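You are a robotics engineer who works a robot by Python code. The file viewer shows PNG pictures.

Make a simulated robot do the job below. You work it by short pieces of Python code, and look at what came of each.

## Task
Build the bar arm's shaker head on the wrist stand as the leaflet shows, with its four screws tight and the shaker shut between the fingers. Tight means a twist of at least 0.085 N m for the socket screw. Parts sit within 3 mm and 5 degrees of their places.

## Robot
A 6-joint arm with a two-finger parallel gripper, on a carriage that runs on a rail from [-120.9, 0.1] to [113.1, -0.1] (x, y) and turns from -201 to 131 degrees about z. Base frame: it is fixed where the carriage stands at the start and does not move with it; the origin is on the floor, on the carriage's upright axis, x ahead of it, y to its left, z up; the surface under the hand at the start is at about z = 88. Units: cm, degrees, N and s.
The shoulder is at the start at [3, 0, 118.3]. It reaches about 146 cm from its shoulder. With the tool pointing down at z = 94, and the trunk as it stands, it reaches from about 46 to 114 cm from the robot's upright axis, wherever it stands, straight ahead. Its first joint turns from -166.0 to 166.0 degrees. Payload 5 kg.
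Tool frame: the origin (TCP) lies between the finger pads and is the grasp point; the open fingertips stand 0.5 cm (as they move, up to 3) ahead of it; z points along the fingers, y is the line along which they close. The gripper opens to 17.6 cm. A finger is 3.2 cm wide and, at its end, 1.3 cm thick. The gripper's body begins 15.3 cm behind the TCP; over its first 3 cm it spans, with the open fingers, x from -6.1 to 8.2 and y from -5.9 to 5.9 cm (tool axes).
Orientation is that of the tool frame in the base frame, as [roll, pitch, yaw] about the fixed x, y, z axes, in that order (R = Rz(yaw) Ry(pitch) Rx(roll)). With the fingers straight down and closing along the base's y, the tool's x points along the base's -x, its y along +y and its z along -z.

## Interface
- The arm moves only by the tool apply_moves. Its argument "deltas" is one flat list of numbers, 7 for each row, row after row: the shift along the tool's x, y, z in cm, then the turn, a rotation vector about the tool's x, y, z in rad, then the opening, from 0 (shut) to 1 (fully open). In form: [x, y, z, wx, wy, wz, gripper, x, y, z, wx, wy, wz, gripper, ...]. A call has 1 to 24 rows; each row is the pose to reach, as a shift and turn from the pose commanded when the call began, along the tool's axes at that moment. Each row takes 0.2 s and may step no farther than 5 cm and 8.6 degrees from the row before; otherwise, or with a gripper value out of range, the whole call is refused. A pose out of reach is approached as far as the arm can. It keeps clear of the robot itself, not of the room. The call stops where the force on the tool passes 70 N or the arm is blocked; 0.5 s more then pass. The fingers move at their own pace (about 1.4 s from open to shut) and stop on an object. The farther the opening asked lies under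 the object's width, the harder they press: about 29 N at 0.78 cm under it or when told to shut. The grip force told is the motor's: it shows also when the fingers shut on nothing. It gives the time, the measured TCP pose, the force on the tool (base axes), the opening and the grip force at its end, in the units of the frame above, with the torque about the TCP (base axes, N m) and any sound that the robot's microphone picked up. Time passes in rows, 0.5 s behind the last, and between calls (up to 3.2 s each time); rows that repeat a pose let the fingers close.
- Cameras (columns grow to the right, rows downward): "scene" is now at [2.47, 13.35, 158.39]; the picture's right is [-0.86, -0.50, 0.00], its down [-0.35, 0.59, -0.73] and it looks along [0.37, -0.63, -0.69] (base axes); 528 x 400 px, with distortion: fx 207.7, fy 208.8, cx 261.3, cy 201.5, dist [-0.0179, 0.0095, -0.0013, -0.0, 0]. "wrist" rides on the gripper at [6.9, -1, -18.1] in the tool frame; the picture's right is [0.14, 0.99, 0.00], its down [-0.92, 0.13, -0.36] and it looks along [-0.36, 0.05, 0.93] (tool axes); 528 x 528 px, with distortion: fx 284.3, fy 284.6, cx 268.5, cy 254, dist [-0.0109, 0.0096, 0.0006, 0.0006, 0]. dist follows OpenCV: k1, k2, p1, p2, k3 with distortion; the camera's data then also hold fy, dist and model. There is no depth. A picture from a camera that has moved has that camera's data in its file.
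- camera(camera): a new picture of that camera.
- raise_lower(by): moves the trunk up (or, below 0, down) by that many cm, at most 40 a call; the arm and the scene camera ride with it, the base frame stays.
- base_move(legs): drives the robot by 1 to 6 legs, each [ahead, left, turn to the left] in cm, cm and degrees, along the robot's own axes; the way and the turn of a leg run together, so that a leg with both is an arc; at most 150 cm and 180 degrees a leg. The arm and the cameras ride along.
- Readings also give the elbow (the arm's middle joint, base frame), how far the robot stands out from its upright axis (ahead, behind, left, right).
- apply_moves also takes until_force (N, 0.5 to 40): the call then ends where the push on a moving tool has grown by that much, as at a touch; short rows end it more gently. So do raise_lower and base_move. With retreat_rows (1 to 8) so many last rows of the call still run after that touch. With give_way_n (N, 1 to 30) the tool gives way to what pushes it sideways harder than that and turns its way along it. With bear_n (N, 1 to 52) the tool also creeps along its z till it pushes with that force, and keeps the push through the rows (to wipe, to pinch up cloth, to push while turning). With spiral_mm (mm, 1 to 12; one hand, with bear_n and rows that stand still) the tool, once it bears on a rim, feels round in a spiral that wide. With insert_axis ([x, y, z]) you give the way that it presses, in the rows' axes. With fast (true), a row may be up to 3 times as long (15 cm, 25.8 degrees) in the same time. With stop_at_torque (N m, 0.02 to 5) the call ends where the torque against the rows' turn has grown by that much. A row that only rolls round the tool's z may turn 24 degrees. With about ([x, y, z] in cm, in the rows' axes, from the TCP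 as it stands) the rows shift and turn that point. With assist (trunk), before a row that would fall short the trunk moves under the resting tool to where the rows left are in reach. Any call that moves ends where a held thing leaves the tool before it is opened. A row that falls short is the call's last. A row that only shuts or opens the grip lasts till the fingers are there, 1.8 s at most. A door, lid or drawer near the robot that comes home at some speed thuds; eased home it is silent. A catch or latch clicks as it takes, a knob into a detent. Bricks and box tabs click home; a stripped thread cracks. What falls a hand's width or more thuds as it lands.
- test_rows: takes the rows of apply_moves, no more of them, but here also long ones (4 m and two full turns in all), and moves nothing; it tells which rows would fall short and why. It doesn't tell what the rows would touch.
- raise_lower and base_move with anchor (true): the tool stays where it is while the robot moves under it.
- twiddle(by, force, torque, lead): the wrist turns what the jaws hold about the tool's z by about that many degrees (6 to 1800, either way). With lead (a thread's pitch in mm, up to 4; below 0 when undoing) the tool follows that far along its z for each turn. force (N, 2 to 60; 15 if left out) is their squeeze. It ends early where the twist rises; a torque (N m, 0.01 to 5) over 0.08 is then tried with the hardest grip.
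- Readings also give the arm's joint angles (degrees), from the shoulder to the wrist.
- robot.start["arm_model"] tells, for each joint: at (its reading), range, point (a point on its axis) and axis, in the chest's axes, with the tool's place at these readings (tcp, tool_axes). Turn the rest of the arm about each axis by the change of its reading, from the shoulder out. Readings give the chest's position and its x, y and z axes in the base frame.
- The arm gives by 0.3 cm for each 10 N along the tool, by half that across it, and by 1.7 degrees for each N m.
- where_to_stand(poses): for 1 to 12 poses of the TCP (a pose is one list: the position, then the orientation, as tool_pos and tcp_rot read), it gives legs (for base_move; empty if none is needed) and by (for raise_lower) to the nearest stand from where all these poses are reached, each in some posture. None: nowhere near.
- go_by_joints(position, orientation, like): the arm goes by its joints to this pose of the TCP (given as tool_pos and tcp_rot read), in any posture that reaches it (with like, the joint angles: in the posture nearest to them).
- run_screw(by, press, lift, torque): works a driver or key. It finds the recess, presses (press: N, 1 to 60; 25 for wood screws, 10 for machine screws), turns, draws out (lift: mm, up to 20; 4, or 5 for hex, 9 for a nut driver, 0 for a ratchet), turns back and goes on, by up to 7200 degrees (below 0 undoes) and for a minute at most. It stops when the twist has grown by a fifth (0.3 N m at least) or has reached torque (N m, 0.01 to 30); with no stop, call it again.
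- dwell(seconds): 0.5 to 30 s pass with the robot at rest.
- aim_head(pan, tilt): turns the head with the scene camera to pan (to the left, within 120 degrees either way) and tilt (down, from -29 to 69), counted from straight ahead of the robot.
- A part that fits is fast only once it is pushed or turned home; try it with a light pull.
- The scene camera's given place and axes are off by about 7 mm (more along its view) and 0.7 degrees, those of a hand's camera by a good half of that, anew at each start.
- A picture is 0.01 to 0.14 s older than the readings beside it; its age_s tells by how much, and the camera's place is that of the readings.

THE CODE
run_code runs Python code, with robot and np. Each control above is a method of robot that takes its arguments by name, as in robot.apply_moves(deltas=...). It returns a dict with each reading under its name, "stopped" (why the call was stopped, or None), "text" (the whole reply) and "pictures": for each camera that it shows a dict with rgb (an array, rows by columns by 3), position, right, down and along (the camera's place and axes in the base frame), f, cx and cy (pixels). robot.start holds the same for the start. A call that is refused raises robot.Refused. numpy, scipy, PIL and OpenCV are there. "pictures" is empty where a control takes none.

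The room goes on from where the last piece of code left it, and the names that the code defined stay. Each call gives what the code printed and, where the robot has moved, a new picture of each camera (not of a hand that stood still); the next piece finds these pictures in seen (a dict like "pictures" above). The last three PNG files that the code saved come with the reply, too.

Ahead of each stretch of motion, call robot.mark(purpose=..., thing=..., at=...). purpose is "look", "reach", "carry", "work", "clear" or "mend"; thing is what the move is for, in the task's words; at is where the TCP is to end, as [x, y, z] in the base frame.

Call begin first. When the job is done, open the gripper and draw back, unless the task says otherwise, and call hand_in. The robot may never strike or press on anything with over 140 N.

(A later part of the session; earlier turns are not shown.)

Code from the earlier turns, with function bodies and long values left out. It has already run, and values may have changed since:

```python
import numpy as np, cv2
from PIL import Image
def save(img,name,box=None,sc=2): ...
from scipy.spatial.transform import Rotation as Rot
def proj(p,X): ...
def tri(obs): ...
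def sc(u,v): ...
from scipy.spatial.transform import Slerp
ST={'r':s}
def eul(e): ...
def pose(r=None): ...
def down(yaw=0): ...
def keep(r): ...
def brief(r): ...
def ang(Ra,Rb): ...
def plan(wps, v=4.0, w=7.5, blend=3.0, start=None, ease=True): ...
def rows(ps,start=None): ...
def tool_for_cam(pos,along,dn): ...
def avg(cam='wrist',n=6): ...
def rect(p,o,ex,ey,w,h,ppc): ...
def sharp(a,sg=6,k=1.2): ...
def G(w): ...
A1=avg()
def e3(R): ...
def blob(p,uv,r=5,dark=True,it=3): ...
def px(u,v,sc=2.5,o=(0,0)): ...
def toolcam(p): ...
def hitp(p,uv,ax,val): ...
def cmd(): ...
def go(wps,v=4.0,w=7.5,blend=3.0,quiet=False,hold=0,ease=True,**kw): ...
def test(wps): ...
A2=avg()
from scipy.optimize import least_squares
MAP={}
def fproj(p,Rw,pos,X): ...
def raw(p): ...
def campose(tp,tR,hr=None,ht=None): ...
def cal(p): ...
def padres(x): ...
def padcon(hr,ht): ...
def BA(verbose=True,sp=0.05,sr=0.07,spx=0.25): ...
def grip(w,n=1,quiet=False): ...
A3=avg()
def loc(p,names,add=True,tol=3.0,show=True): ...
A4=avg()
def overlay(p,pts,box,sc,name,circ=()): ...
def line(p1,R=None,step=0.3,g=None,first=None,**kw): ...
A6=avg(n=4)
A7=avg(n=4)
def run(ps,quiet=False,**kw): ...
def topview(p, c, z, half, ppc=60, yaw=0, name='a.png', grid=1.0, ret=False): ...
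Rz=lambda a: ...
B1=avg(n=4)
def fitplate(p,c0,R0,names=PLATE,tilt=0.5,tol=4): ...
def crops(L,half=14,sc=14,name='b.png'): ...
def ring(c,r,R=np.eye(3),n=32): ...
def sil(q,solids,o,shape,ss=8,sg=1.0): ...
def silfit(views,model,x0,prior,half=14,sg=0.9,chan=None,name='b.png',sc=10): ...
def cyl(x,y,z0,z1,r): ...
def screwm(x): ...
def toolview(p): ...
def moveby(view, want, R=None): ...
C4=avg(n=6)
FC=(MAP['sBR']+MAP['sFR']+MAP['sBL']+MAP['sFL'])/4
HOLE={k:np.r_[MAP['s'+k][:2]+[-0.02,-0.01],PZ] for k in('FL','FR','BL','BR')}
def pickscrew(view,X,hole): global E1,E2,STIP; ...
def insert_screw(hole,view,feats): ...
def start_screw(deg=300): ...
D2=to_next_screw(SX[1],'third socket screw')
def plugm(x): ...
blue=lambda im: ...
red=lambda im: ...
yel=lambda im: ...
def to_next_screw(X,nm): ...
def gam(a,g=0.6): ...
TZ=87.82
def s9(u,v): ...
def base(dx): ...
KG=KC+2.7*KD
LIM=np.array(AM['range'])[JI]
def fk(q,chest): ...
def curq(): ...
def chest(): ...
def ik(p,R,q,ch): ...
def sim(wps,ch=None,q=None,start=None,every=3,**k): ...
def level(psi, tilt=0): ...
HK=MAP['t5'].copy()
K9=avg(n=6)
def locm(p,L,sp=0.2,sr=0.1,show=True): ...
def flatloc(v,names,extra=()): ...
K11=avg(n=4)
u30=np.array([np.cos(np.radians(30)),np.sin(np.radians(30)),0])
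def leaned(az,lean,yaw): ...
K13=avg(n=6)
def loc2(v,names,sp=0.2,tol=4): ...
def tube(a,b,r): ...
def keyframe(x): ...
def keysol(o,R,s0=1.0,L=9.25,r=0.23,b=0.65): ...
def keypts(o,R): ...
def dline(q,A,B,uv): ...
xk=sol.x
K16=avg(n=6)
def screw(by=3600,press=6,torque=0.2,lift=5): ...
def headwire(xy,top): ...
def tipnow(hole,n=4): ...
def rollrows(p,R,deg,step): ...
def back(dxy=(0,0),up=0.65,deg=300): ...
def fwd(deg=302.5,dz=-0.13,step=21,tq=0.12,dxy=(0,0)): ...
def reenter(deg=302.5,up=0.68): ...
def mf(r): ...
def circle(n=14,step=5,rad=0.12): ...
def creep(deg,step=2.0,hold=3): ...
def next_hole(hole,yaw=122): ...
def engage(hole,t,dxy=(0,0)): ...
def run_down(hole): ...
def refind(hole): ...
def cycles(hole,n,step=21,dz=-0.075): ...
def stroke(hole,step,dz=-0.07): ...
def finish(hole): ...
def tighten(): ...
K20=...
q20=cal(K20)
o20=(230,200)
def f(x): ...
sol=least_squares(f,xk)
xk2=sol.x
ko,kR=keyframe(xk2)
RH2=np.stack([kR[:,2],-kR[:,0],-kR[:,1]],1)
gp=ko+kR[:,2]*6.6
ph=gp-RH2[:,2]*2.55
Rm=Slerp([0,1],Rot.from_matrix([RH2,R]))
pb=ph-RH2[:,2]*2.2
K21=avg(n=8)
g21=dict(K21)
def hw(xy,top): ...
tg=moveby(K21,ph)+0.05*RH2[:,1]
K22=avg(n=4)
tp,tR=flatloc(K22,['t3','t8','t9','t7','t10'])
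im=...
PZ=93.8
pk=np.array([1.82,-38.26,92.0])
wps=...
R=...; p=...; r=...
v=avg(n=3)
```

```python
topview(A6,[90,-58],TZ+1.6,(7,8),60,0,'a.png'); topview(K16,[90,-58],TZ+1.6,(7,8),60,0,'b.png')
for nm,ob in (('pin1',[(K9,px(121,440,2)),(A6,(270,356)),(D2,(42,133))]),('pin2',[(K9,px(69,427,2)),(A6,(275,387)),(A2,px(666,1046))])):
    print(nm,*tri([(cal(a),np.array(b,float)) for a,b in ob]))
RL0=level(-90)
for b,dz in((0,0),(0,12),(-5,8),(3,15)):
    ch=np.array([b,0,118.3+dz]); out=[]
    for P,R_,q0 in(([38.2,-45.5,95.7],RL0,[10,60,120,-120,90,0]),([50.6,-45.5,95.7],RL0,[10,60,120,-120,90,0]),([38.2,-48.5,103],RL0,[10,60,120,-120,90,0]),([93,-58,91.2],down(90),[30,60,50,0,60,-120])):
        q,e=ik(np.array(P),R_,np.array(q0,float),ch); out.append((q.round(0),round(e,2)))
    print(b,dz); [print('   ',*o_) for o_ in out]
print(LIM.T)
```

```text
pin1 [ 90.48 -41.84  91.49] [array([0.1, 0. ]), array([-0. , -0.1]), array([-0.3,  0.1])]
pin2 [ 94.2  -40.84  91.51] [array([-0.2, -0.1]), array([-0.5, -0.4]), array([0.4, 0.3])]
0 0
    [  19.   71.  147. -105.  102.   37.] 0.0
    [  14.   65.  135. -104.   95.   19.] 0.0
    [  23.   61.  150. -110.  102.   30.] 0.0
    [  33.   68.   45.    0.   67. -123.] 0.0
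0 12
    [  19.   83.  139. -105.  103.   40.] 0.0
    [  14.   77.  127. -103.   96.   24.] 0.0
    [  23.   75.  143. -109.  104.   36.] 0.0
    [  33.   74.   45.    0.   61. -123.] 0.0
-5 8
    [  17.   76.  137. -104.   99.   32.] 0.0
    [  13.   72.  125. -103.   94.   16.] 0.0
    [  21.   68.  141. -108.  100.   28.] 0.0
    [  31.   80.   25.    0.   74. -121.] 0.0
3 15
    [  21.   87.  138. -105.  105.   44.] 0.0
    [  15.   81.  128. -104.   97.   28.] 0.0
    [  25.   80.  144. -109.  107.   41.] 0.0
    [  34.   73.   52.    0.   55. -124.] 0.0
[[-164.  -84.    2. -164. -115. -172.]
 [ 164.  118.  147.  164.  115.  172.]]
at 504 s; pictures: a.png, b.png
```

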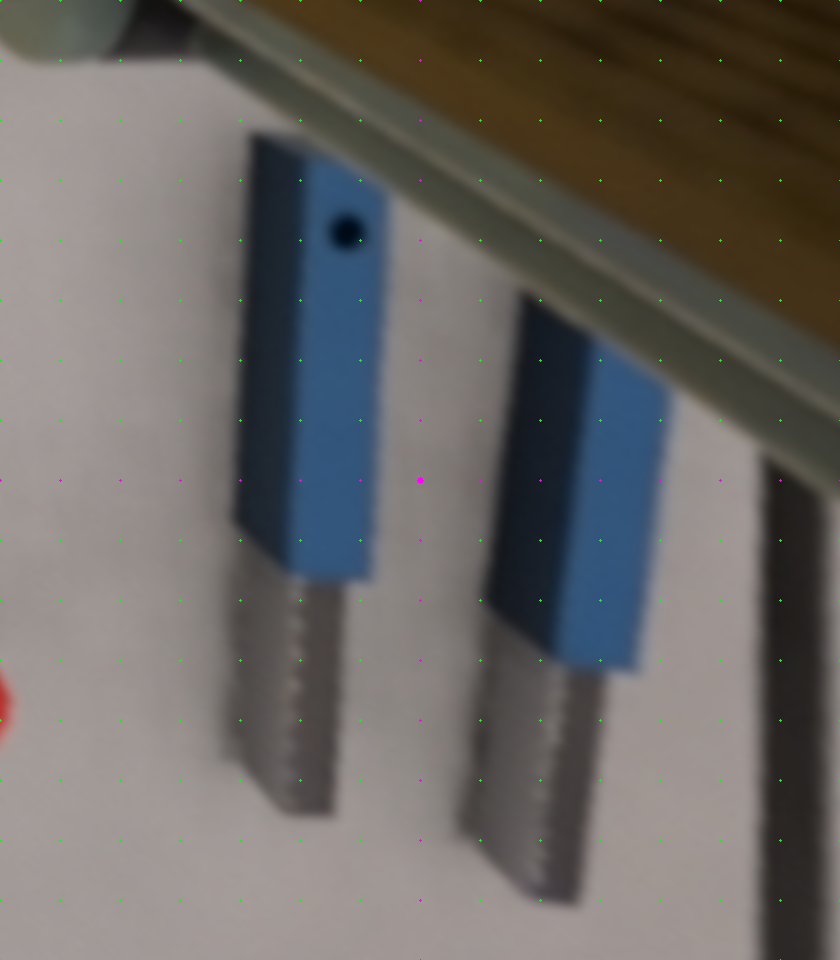

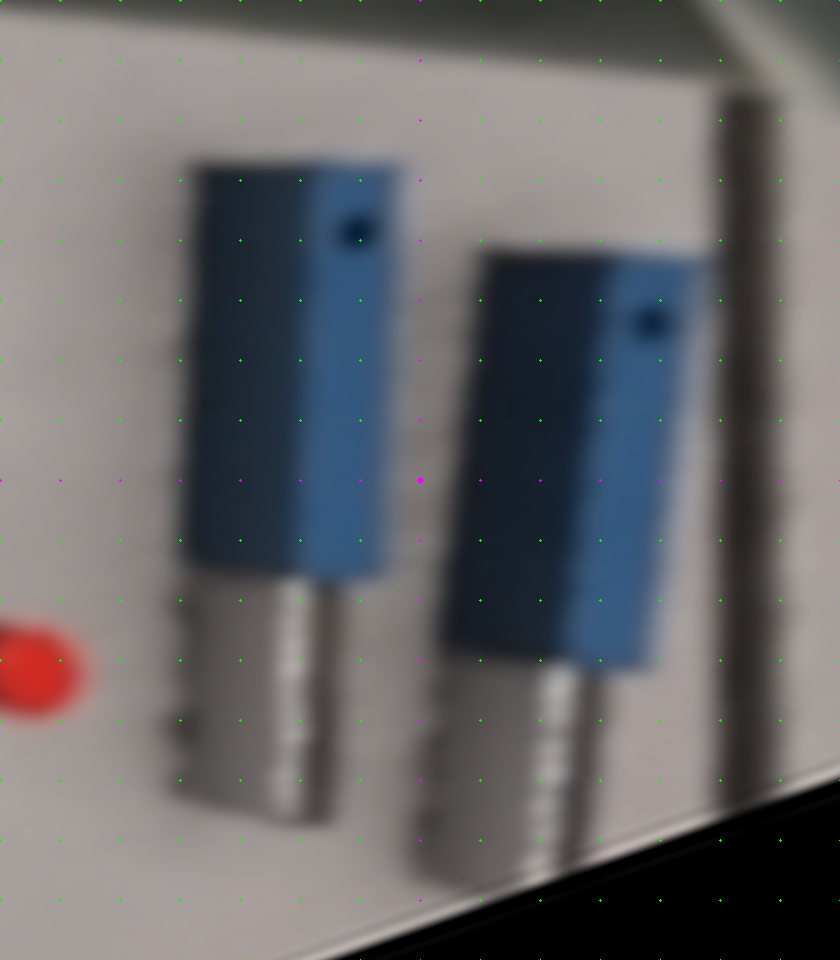

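```python
robot.mark(purpose='clear',thing='hex key',at=[1.9,-38.1,100])
p,R=cmd(); r=run([(p+[0,0,0.05],R,G(1.0)),(p+[0,0,0.1],R,G(2.0)),(p+[0,0,0.8],R,G(2.4)),(p+[0,0,2.0],R,G(2.6))],quiet=True)
def trunk(dz):
    c0=cmd(); m0=pose(); r=keep(robot.raise_lower(by=dz)); m1=pose(); ST['cmd']=(c0[0]+m1[0]-m0[0],c0[1]); brief(r); return r
r=trunk(8)
KP=avg(n=4); topview(KP,[5,-39],TZ+0.2,(9,6),50,0,'a.png')
robot.mark(purpose='reach',thing='yellow plug',at=[53.76,-61.2,92.4])
r=base(24)
YPL=np.array([53.76,-61.22,90.72])
r=go([([45,-53,102],down(0),G(2.8)),(YPL+[-0.2,0.1,8],down(0),None),(YPL+[0,0,4.2],down(0),None)],v=3.5,blend=2.5)
P1=avg(n=6); save(P1['rgb'],'b.png',sc=2)
```

```text
{'time': 508.2, 'stopped': None, 'tool_pos': [1.98, -37.91, 100.64], 'tcp_rot': [-180.0, 0.0, -173.8], 'ft_force': [-0.5, -0.7, 0.9], 'moment': [0.02, -0.05, -0.02], 'width': 2.55, 'gripper_force': 0.0, 'joint angles': [55.3, 30.2, 0.0, 143.5, -0.8, 6.4, -61.0]}
{'time': 510.2, 'stopped': None, 'tool_pos': [25.97, -38.09, 100.7], 'tcp_rot': [-180.0, -0.1, -173.8], 'ft_force': [-0.1, 0.1, -0.7], 'moment': [0.0, 0.02, -0.04], 'width': 2.55, 'gripper_force': 0.3, 'joint angles': [55.3, 30.2, 0.0, 143.5, -1.1, 6.4, -60.6]}
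[-3.1, -0.1, -0.1] [-3.07, -0.04, 126.25] [[1.0, -0.0017, 0.0], [0.0017, 1.0, 0.0], [0.0, 0.0, 1.0]]
{'time': 513.3, 'stopped': None, 'tool_pos': [53.98, -60.98, 94.89], 'tcp_rot': [-179.9, -0.1, 179.8], 'ft_force': [-0.3, 0.5, -0.4], 'moment': [0.01, -0.02, 0.02], 'width': 2.77, 'gripper_force': 0.1, 'joint angles': [48.3, 49.3, 0.0, 97.8, -0.2, 33.0, -48.1]}
  > joints allow a turn about the tool's z of: [220.0, -120.0]
at 513 s; pictures: scene, wrist, a.png, b.png
```

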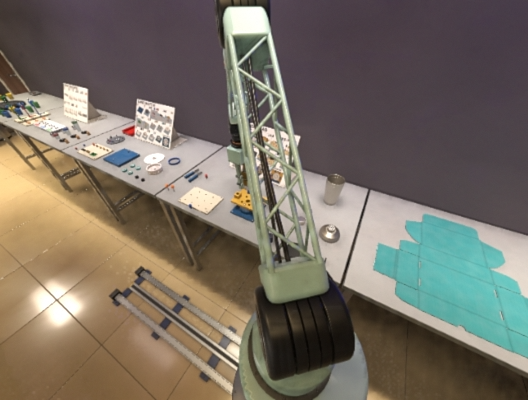

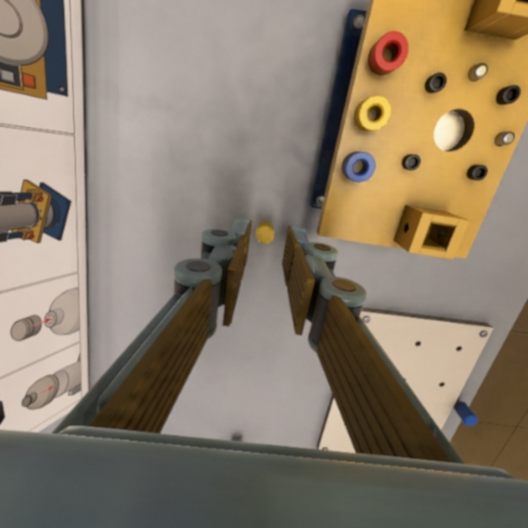

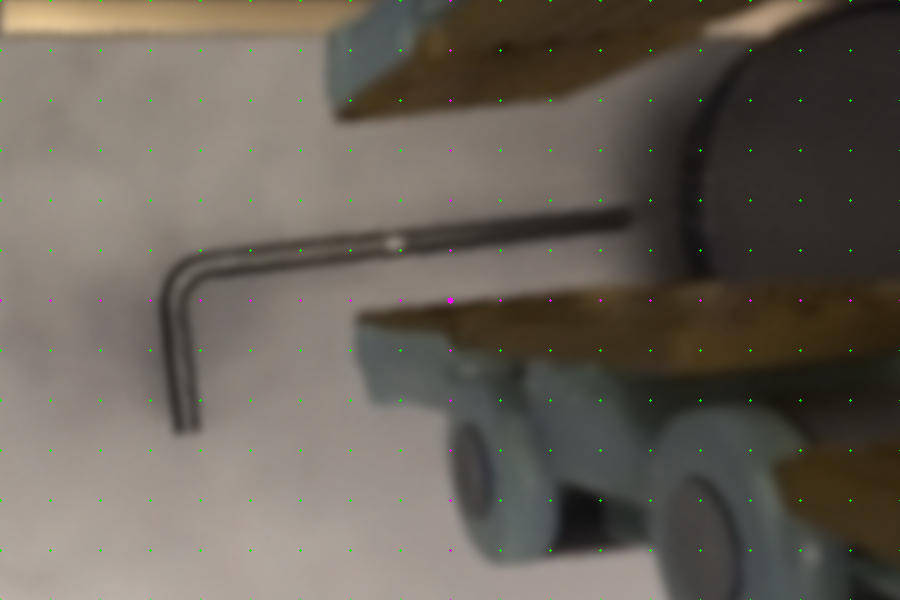

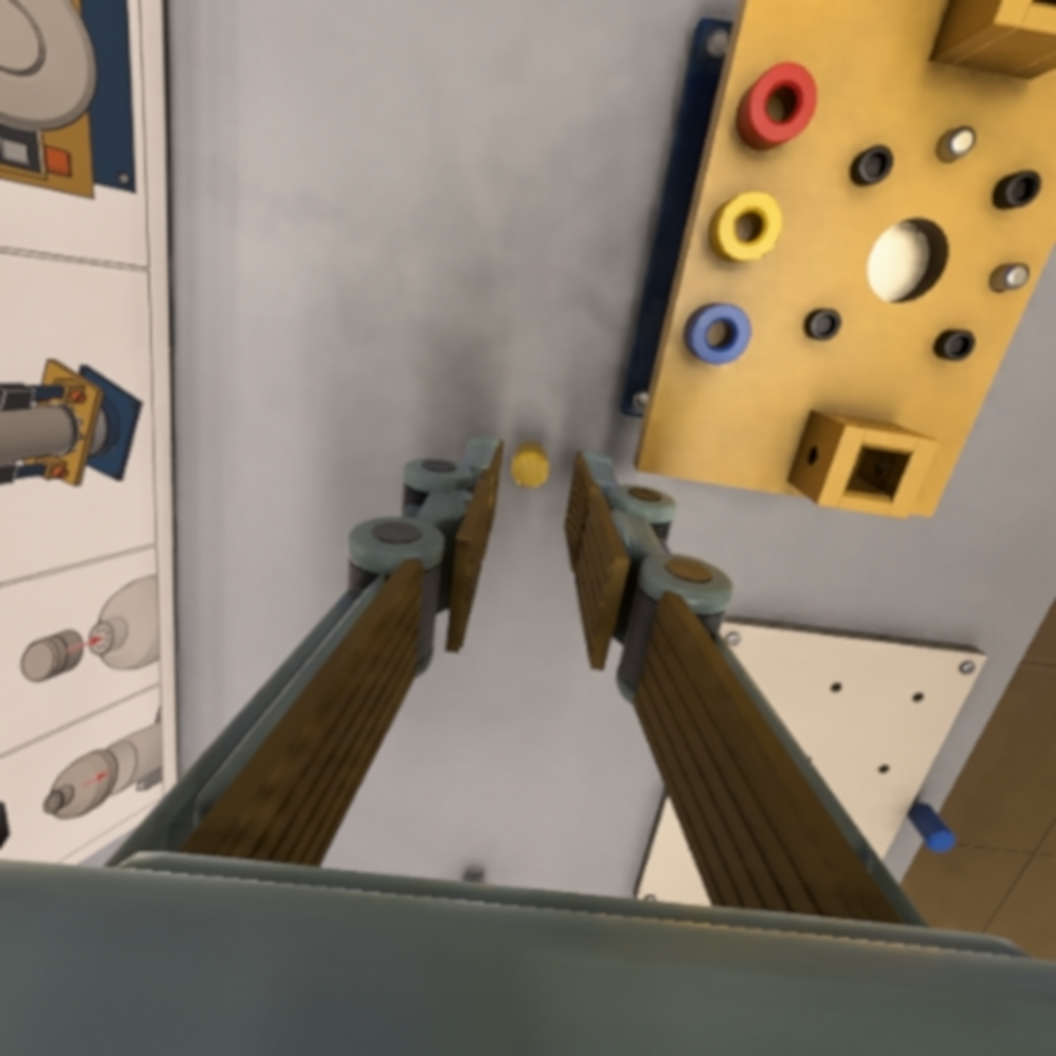

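```python
for k in HOLE: MAP['h'+k][2]=94.1
tp,tR=loc2(P1,['t5','t6','t11','dRt','dFt','hBL','hBR','hFR','hFL'],sp=0.15)
topview(P1,FC,PZ,(8.5,7.5),70,180,'a.png'); topview(P1,FC+[0,-5.5,0],PZ+1.2,(4.5,1.5),130,180,'b.png',grid=0.5)
K9c=dict(K11)
def plugm2(x): return [cyl(x[0],x[1],x[2]-x[3],x[2],x[4])]
sat=lambda im: np.clip((im.max(2)-im.min(2))/(im.max(2)+1)*255,0,140)
PY=silfit([A1,A4,B1,E2,K11,K22,P1],plugm2,[53.76,-61.22,90.72,2.0,0.68],[1,1,1,1,0.2],chan=sat,name='c.png',sc=5); print(PY)
```

```text
['t5', 't6', 't11', 'dRt', 'dFt', 'hBL', 'hBR', 'hFR', 'hFL']
fit [ 53.95 -61.04  95.03] d [-0.03 -0.    0.14] [-0.    0.07  0.08] [0.05 0.07 0.03 1.01 0.98 0.1  0.21 0.39 0.41]
[ 53.8  -61.24  90.76   2.01   0.76]
at 513 s; pictures: a.png, b.png, c.png
```

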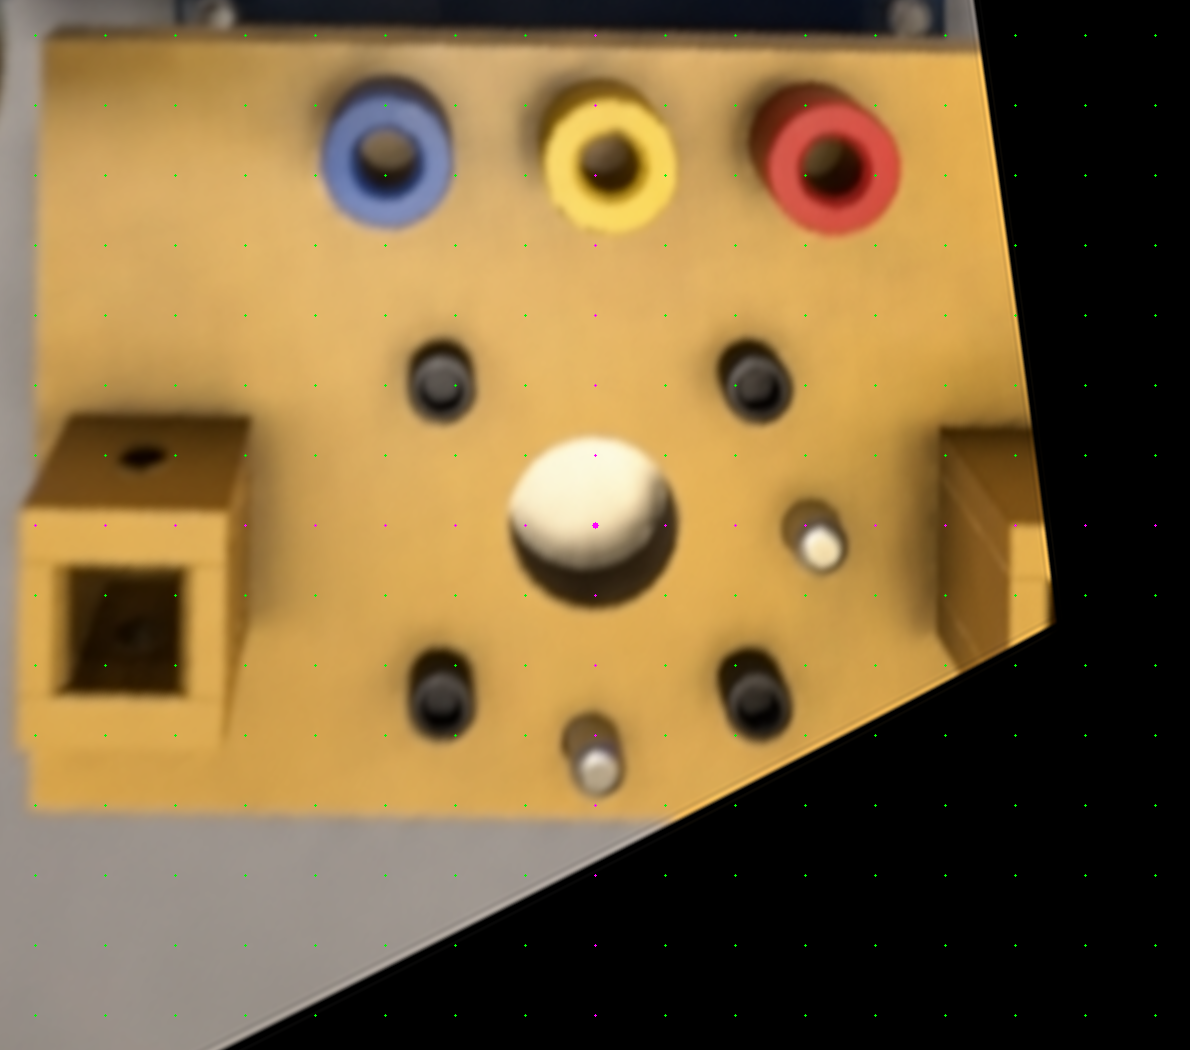

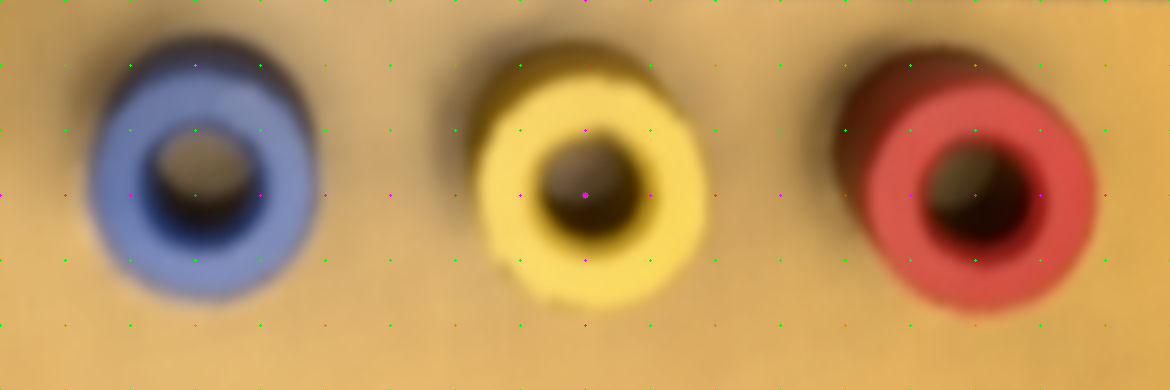

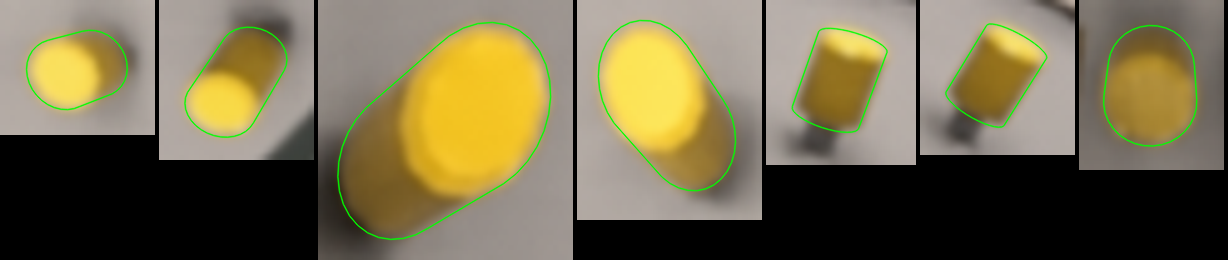

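```python
PCN=np.r_[FC[:2]+[0.02,-0.01],PZ]; PRN=Rz(180-0.88)
def pl(x,y,z=0): return PCN+PRN@np.array([x,y,z])
SOCK={'blue':pl(-3,5.52,1.2),'yellow':pl(0,5.52,1.2),'red':pl(3,5.52,1.2)}; print(SOCK)
PLF=['t1','t2','t3','t4','t5','t6','t11','b2','b3','hBL','hBR','hFR','hFL']
def pickplug(view,X,yaw,col,feats,w=2.3):
    global PTIP,Q1,Q2
    tg=moveby(view,[X[0],X[1],90.76-1.2+2.98]); p,R=cmd()
    r=go([(np.r_[tg[:2],p[2]-0.3],down(yaw),G(w)),(tg,down(yaw),G(w))],v=1.5,blend=0.3,quiet=True)
    r=grip(0.9,quiet=True); r=grip(0)
    Q1=avg(n=4); tp,tR=loc2(Q1,feats,sp=0.15,tol=2.5); PTIP=tR.T@(np.array([X[0],X[1],TZ])-tp); print('tip in tool',PTIP); PTIP[1]=0.0
    p,R=cmd(); off=p-tp; tgt=SOCK[col]+[0,0,0.6]-down(0)@PTIP
    robot.mark(purpose='carry',thing=col+' plug',at=[float(tgt[0]),float(tgt[1]),98.8])
    r=go([(p+[0,0,10.5],R,0),(tgt+off+[0.5,0,2.6],down(0),0),(tgt+off,down(0),0)],v=3.3,blend=1.3)
    Q2=avg(n=6)
pickplug(P1,PY,-30,'yellow',PLF)
tp,tR=loc2(Q2,PLF,sp=0.15,tol=2.5); print('tip',tp+tR@PTIP,SOCK['yellow'])
def plugwire(v):
    tp,tR=v['fit']; return [(tp+tR@(PTIP-[0,0,2.94]),0.7,(255,0,0)),(tp+tR@(PTIP-[0,0,0.94]),0.7,(0,0,255))]
overlay(Q2,[],(225,180,315,290),9,'a.png',[(SOCK[c],r_) for c in SOCK for r_ in(0.9,0.42)]+plugwire(Q2))
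```

```text
{'blue': array([ 47.36, -56.25,  95.  ]), 'yellow': array([ 44.36, -56.2 ,  95.  ]), 'red': array([ 41.36, -56.15,  95.  ])}
{'time': 516.4, 'stopped': None, 'tool_pos': [53.71, -61.15, 92.4], 'tcp_rot': [-180.0, -0.1, 149.9], 'ft_force': [0.1, -0.1, 0.5], 'moment': [-0.02, -0.02, 0.02], 'width': 1.46, 'gripper_force': 28.4, 'joint angles': [48.5, 51.0, 0.0, 97.8, -0.1, 31.3, -18.5]}
  > mean force: [-0.31, -0.05, 0.16]
  > joints allow a turn about the tool's z of: [190.0, -150.0]
['t1', 't2', 't3', 't4', 't5', 'hBL', 'hFL']
fit [ 53.75 -61.27  92.52] d [ 0.07 -0.09  0.16] [-0.01  0.08  0.01] [0.08 0.01 0.12 0.07 0.04 0.16 0.17]
tip in tool [-0.04  0.05  4.7 ]
{'time': 518.9, 'stopped': None, 'tool_pos': [44.31, -56.11, 100.15], 'tcp_rot': [180.0, 0.0, 179.9], 'ft_force': [-0.8, -0.3, 0.5], 'moment': [-0.03, -0.03, 0.03], 'width': 1.46, 'gripper_force': 28.8, 'joint angles': [51.5, 40.3, 0.0, 111.6, -0.2, 28.2, -51.4]}
  > joints allow a turn about the tool's z of: [220.0, -120.0]
['t1', 't2', 't4', 't5', 't6', 'b2', 'b3', 'hBR', 'hFR', 'hFL']
fit [ 44.3  -56.09 100.31] d [0.03 0.06 0.11] [-0.03  0.11  0.04] [0.21 0.31 1.31 2.64 1.03 0.87 1.21 0.09 0.11 0.06]
tip [ 44.33 -56.09  95.61] [ 44.36 -56.2   95.  ]
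at 519 s; pictures: scene, wrist, a.png
```

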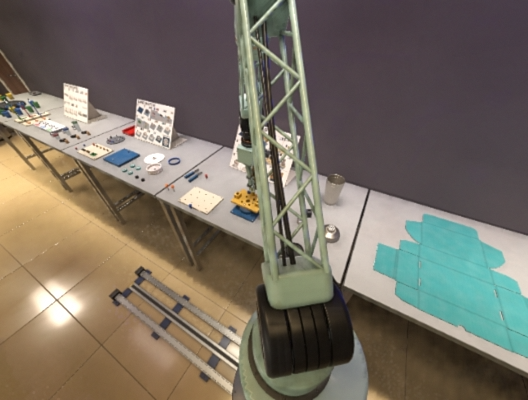

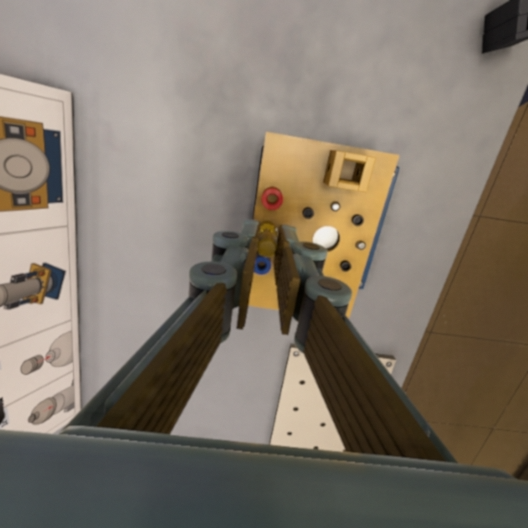

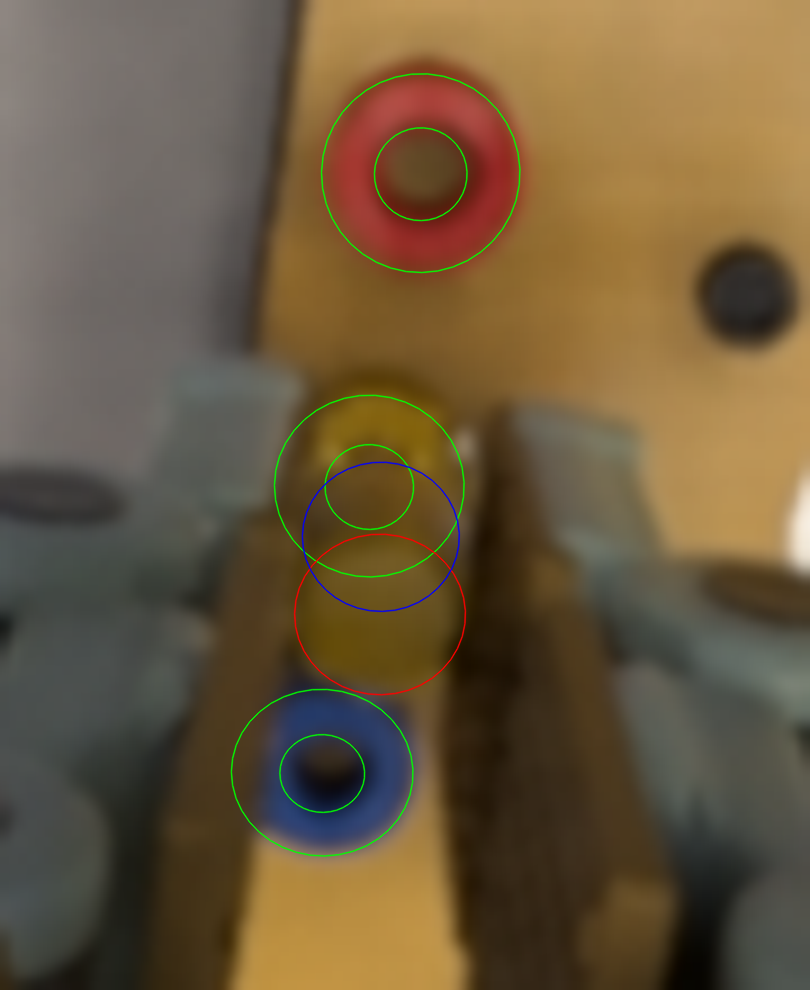

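```python
import inspect
print(pose(), cmd(), ST['g'])
plugwire(Q2)
```

```text
(array([ 44.31, -56.11, 100.15]), array([[-1.,  0.,  0.],
       [ 0.,  1.,  0.],
       [-0.,  0., -1.]])) (array([ 44.18, -56.35, 100.21]), array([[-1.,  0.,  0.],
       [ 0.,  1.,  0.],
       [ 0.,  0., -1.]])) 0
at 519 s; pictures: none, as the robot has not moved
```

```python
robot.mark(purpose='work',thing='yellow plug',at=[44.36,-56.2,98.7])
p,R=cmd(); p0=pose()[0]
r=line(p+[0.03,-0.06,-1.9],step=0.15,first=p+[0.03,-0.06,-0.15],until_force=6)
print(pose()[0]-p0)
Q3=avg(n=4); save(gam(Q3['rgb']),'q3.png',(150,150,400,400),4)
```

```text
{'time': 521.4, 'stopped': "stopped in row 10: the force on the tool changed by as much as was asked; the commanded pose now lies on the row's line, as far along as the tool got", 'tool_pos': [44.5, -56.27, 99.11], 'tcp_rot': [179.8, -0.2, 179.8], 'ft_force': [0.6, -0.4, -0.9], 'moment': [-0.01, 0.02, -0.02], 'width': 1.46, 'gripper_force': 28.5, 'joint angles': [51.5, 41.2, 0.0, 111.5, -0.2, 27.6, -51.3]}
  > joints allow a turn about the tool's z of: [220.0, -120.0]
  > stopped in row 10: the force on the tool changed by as much as was asked; the commanded pose now lies on the row's line, as far along as the tool got
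[ 0.19 -0.16 -1.04]
at 521 s; pictures: scene, wrist, q3.png
```

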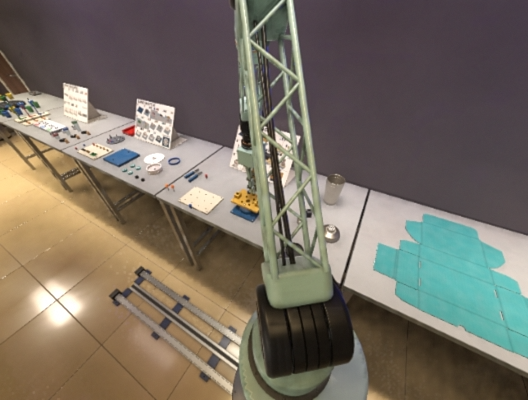

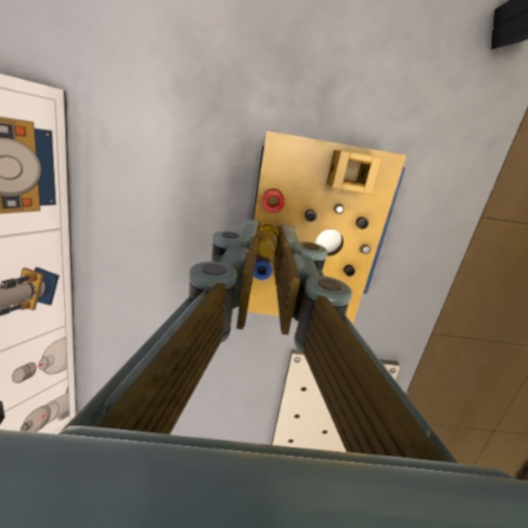

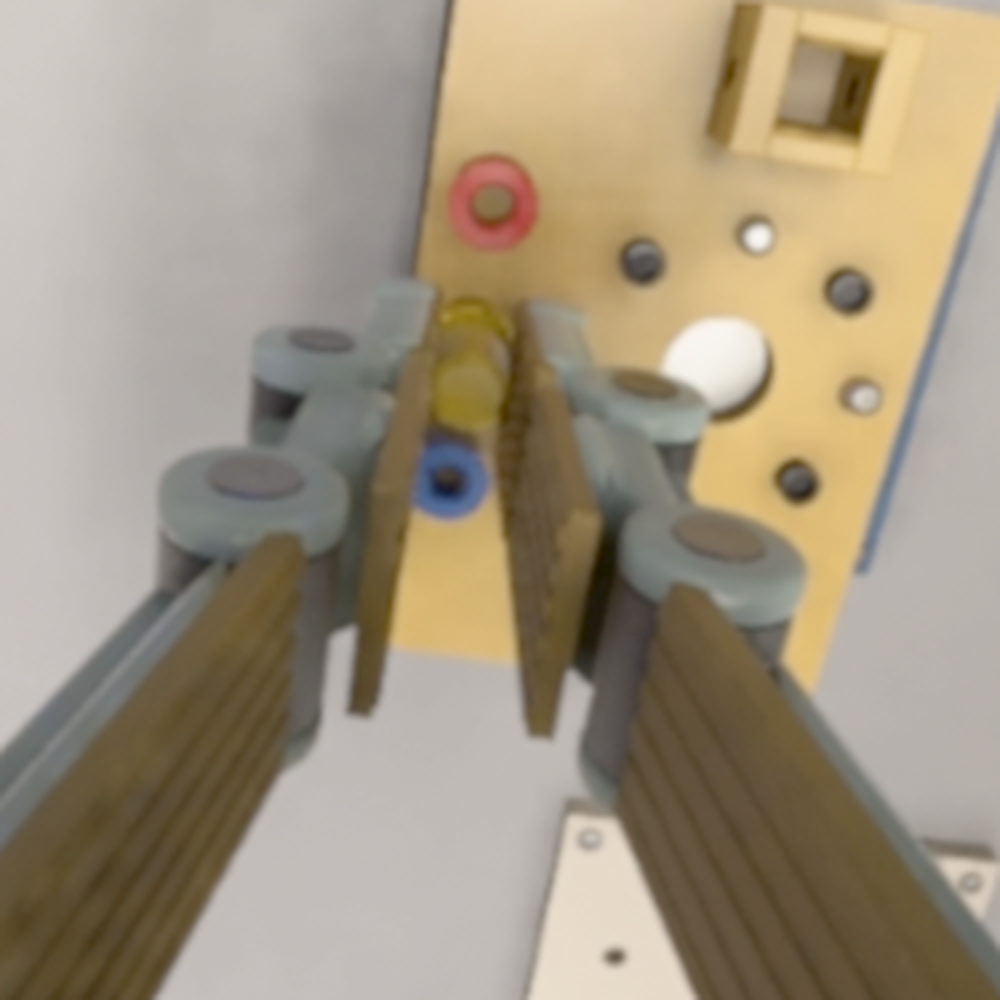

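```python
Q3=avg(n=6); tp,tR=loc2(Q3,PLF,sp=0.15,tol=3); print(tp,e3(tR),tp+tR@PTIP, SOCK['yellow'])
print(cmd(),pose())
overlay(Q3,[SOCK['yellow'],SOCK['red'],SOCK['blue']],(230,180,310,290),10,'q3.png',plugwire(Q3)+[(SOCK[c],0.9,(0,255,0)) for c in SOCK])
```

```text
['t1', 't2', 't4', 't5', 't11', 'b2', 'hBR', 'hFR', 'hFL']
fit [ 44.37 -56.1   99.03] d [-0.05  0.12 -0.1 ] [-0.1  -0.09 -0.01] [0.12 0.15 0.59 3.25 1.87 1.18 0.2  0.19 0.14]
[ 44.37 -56.1   99.03] [179.85  -0.06 179.78] [ 44.4  -56.09  94.34] [ 44.36 -56.2   95.  ]
(array([ 44.21, -56.41,  99.11]), array([[-1.,  0.,  0.],
       [ 0.,  1.,  0.],
       [ 0.,  0., -1.]])) (array([ 44.5 , -56.27,  99.11]), array([[-1.,  0., -0.],
       [ 0.,  1.,  0.],
       [ 0.,  0., -1.]]))
at 521 s; pictures: q3.png
```

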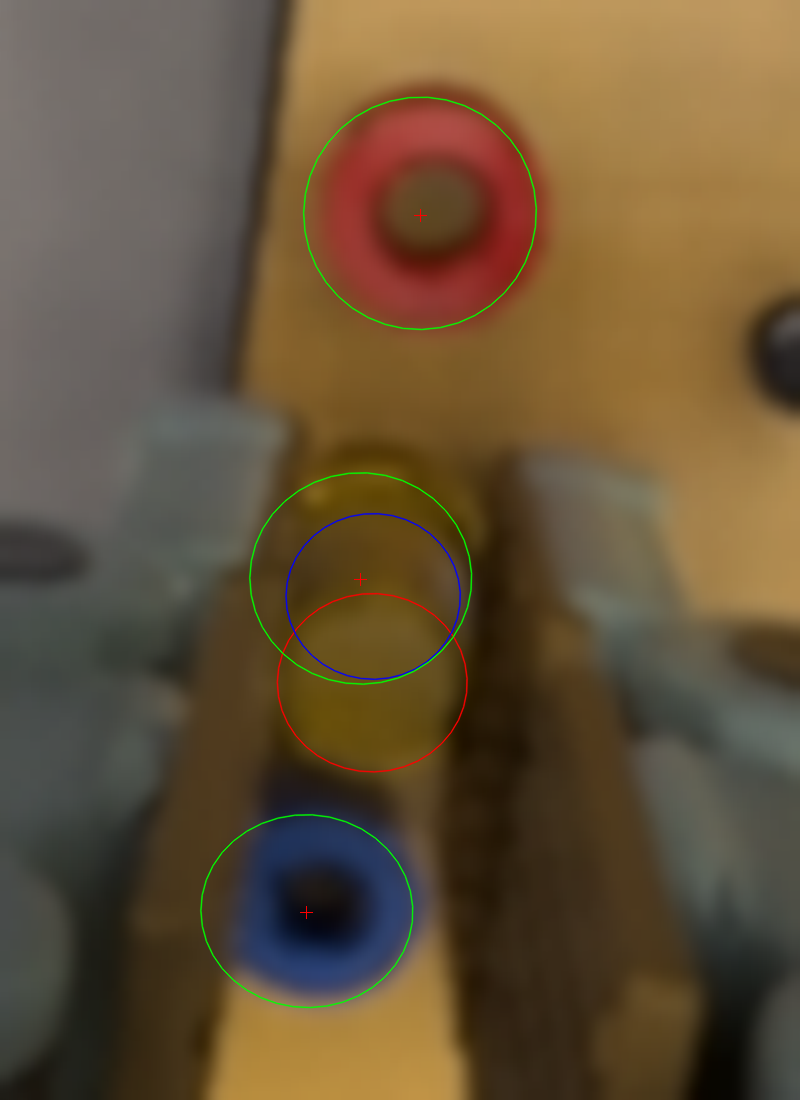

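```python
p,R=cmd(); p0=pose()[0]
r=line(p+[0,0,-1.0],step=0.1,until_force=13)
print(pose()[0]-p0)
Q3=avg(n=4); save(gam(Q3['rgb']),'q3.png',(220,180,330,290),8)
```

```text
{'time': 524.0, 'stopped': "stopped in row 10: the force on the tool changed by as much as was asked; the commanded pose now lies on the row's line, as far along as the tool got", 'tool_pos': [44.4, -56.3, 98.58], 'tcp_rot': [179.9, -0.1, 179.8], 'ft_force': [1.1, -0.2, -0.2], 'moment': [0.0, 0.04, -0.04], 'width': 1.46, 'gripper_force': 28.6, 'joint angles': [51.5, 41.6, 0.0, 111.7, -0.2, 26.9, -51.3]}
  > joints allow a turn about the tool's z of: [220.0, -120.0]
  > heard: snap
  > stopped in row 10: the force on the tool changed by as much as was asked; the commanded pose now lies on the row's line, as far along as the tool got
[-0.1  -0.03 -0.53]
at 524 s; pictures: scene, wrist, q3.png
```

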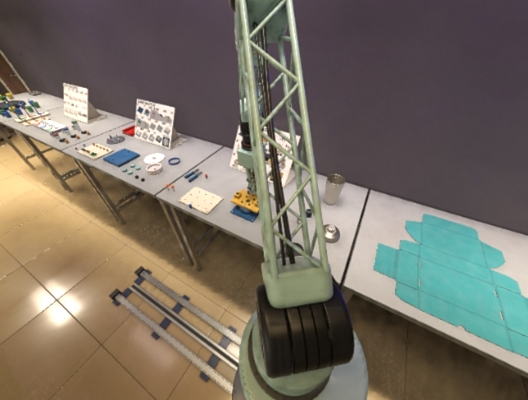

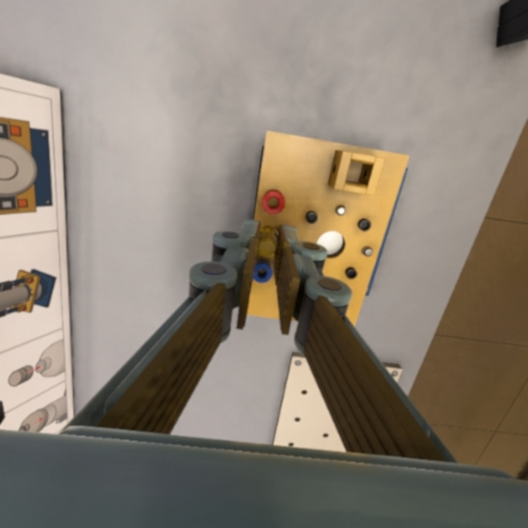

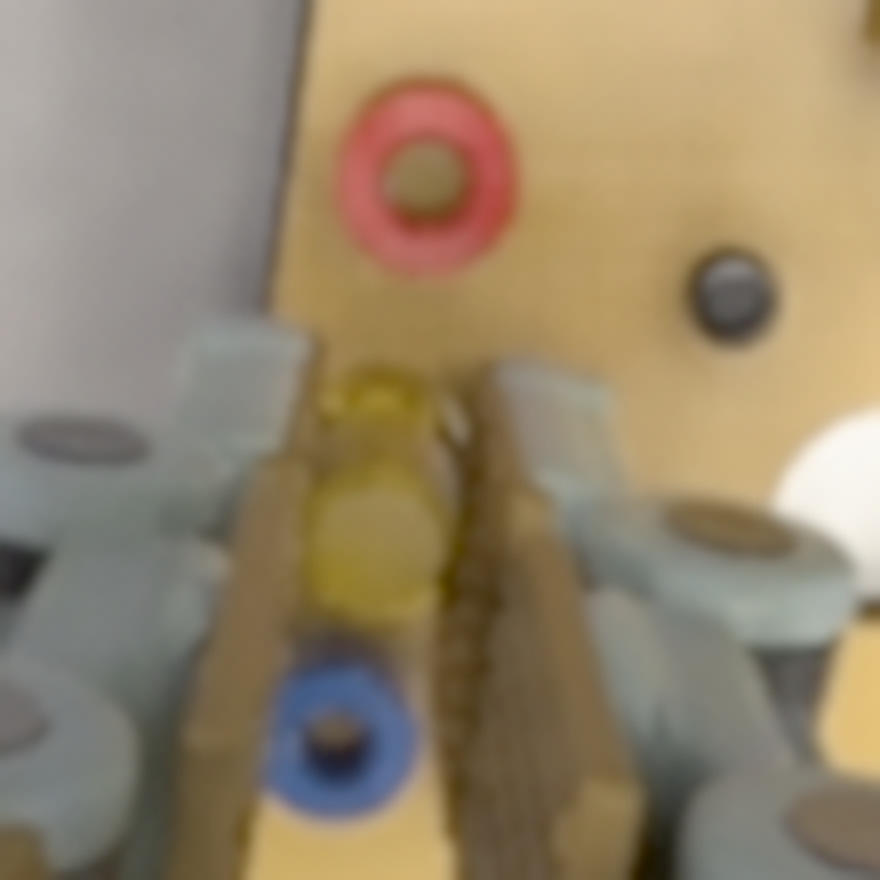

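```python
p,R=cmd(); p0=pose()[0]
r=run([(p+[0,0,0.08],R,0),(p+[0,0,0.16],R,0),(p+[0,0,0.16],R,0),(p+[0,0,0.16],R,0)]); print(mf(r),pose()[0]-p0)
```

```text
{'time': 524.9, 'stopped': None, 'tool_pos': [44.4, -56.3, 98.58], 'tcp_rot': [179.9, -0.1, 179.8], 'ft_force': [-0.2, 0.3, -3.5], 'moment': [0.01, 0.05, 0.01], 'width': 1.46, 'gripper_force': 28.8, 'joint angles': [51.5, 41.6, 0.0, 111.7, -0.2, 26.9, -51.3]}
  > mean force: [0.65, 0.56, -3.43]
  > joints allow a turn about the tool's z of: [220.0, -120.0]
[ 0.65  0.56 -3.43] [0. 0. 0.]
at 525 s; pictures: scene, wrist
```

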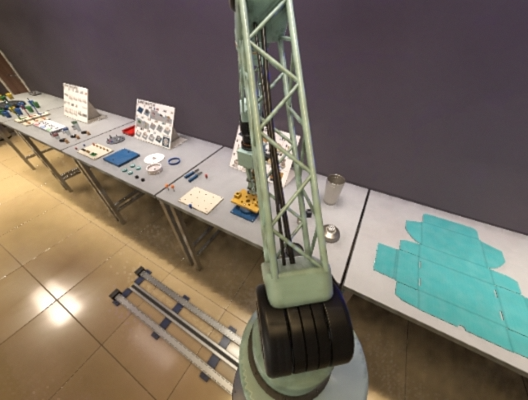

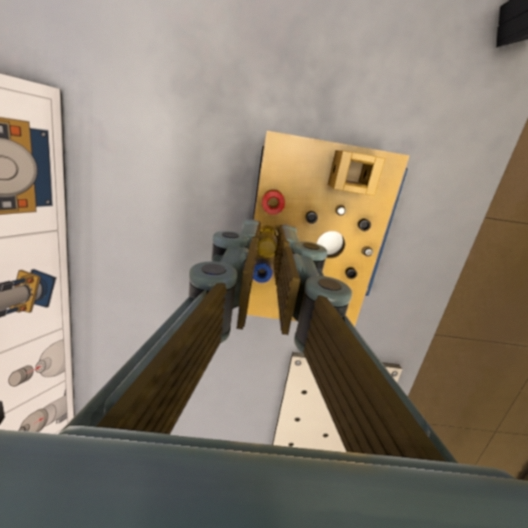

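```python
xb=silfit([A2,A3,A6,A7,C4,K11,K22],plugm2,[71.6,-36.1,90.72,2.0,0.68],[1,1,1,1,0.2],chan=sat,name='b1.png',sc=8); print(xb)
xr=silfit([A2,A3,A6,B1,K13],plugm2,[81.84,-60.89,90.72,2.0,0.68],[1,1,1,1,0.2],chan=sat,name='b2.png',sc=8); print(xr)
print({k:np.round(v,2) for k,v in MAP.items()})
```

```text
[ 71.59 -36.02  90.71   1.84   0.58]
[ 81.85 -60.9   90.73   2.01   0.72]
{'dR': array([ 41.31, -50.67,  92.74]), 'dF': array([ 44.4 , -47.56,  92.74]), 'sBR': array([ 42.22, -52.88,  92.74]), 'sFR': array([ 42.22, -48.46,  92.74]), 'sBL': array([ 46.63, -52.89,  92.74]), 'sFL': array([ 46.63, -48.46,  92.74]), 'b1': array([ 38.22, -56.86,  88.9 ]), 'b2': array([ 38.23, -44.43,  88.91]), 'b3': array([ 50.66, -44.47,  88.9 ]), 'b4': array([ 50.61, -56.89,  88.9 ]), 't1': array([ 66.41, -48.19,  88.69]), 't2': array([ 71.41, -48.2 ,  88.69]), 't3': array([ 76.41, -48.2 ,  88.69]), 't4': array([ 68.91, -43.7 ,  88.69]), 'pdF': array([ 64.67, -63.48,  88.77]), 'pdR': array([ 68.52, -65.61,  88.77]), 'ps1': array([ 66.15, -65.35,  88.77]), 'ps2': array([ 64.93, -61.11,  88.77]), 'ps3': array([ 70.37, -64.13,  88.76]), 'ps4': array([ 69.15, -59.9 ,  88.76]), 't5': array([ 63.92, -43.69,  88.69]), 't6': array([ 63.93, -39.2 ,  88.69]), 'tb1': array([ 61.72, -49.88,  88.81]), 'tb2': array([ 61.71, -37.46,  88.77]), 'dw1': array([ 73.98, -43.69,  91.04]), 'dw2': array([ 79.09, -43.7 ,  90.94]), 't7': array([ 73.92, -43.7 ,  88.69]), 't8': array([ 78.91, -43.7 ,  88.69]), 'qFL': array([ 46.61, -48.47,  93.69]), 'qFR': array([ 42.2 , -48.47,  93.69]), 'qBL': array([ 46.61, -52.9 ,  93.69]), 'qBR': array([ 42.2 , -52.89,  93.69]), 't9': array([ 78.91, -39.2 ,  88.69]), 't10': array([ 73.92, -39.2 ,  88.69]), 't11': array([ 68.92, -39.2 ,  88.69]), 'dRt': array([ 41.31, -50.67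,  94.28]), 'dFt': array([ 44.4 , -47.56,  94.28]), 'hFL': array([ 46.63, -48.46,  94.1 ]), 'hFR': array([ 42.22, -48.46,  94.1 ]), 'hBL': array([ 46.63, -52.89,  94.1 ]), 'hBR': array([ 42.22, -52.88,  94.1 ])}
at 525 s; pictures: b2.png
```

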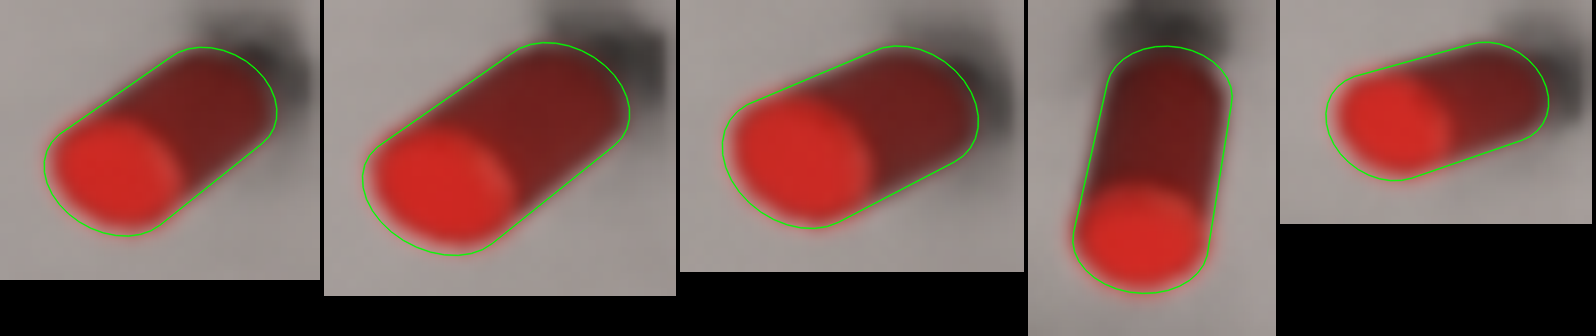

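```python
robot.mark(purpose='clear',thing='yellow plug',at=[44.4,-56.3,102])
p,R=cmd(); r=run([(p+[0,0,-0.16],R,G(2.4))],quiet=True)
robot.mark(purpose='reach',thing='blue plug',at=[71.6,-36.0,92.5])
XB=xb[:2].copy()
r=go([(p+[0,0,4.2],down(0),G(2.4)),(np.array([60,-44.5,101.5]),down(0),G(2.4)),(np.r_[XB,97.0],down(0),G(2.4)),(np.r_[XB,95.0],down(0),G(2.4))],v=3.5,blend=1.5)
Q4=avg(n=6); TF=['t%d'%i for i in range(1,12)]+['tb1','tb2']; print(loc2(Q4,TF,sp=0.2,tol=4))
overlay(Q4,[],(200,170,340,330),6,'q4.png',[(np.r_[XB,90.72],0.7,(0,255,0)),(np.r_[XB,88.76],0.7,(0,255,0))])
```

```text
{'time': 528.9, 'stopped': None, 'tool_pos': [71.73, -35.89, 94.92], 'tcp_rot': [-180.0, -0.3, 179.9], 'ft_force': [1.1, 0.4, 0.6], 'moment': [0.03, 0.0, -0.01], 'width': 2.36, 'gripper_force': 0.0, 'joint angles': [26.4, 48.7, 0.0, 99.4, -0.3, 32.2, -26.1]}
  > joints allow a turn about the tool's z of: [200.0, -140.0]
['t1', 't2', 't3', 't4', 't5', 't6', 't7', 't9', 't10', 't11', 'tb2']
fit [ 71.76 -35.93  94.95] d [-0.   -0.08  0.05] [ 0.06 -0.   -0.07] [0.06 0.08 0.23 0.14 0.09 0.32 0.16 2.09 2.25 0.26 0.31]
(array([ 71.76, -35.93,  94.95]), array([[-1.,  0., -0.],
       [ 0.,  1.,  0.],
       [ 0.,  0., -1.]]))
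at 529 s; pictures: scene, wrist, q4.png
```

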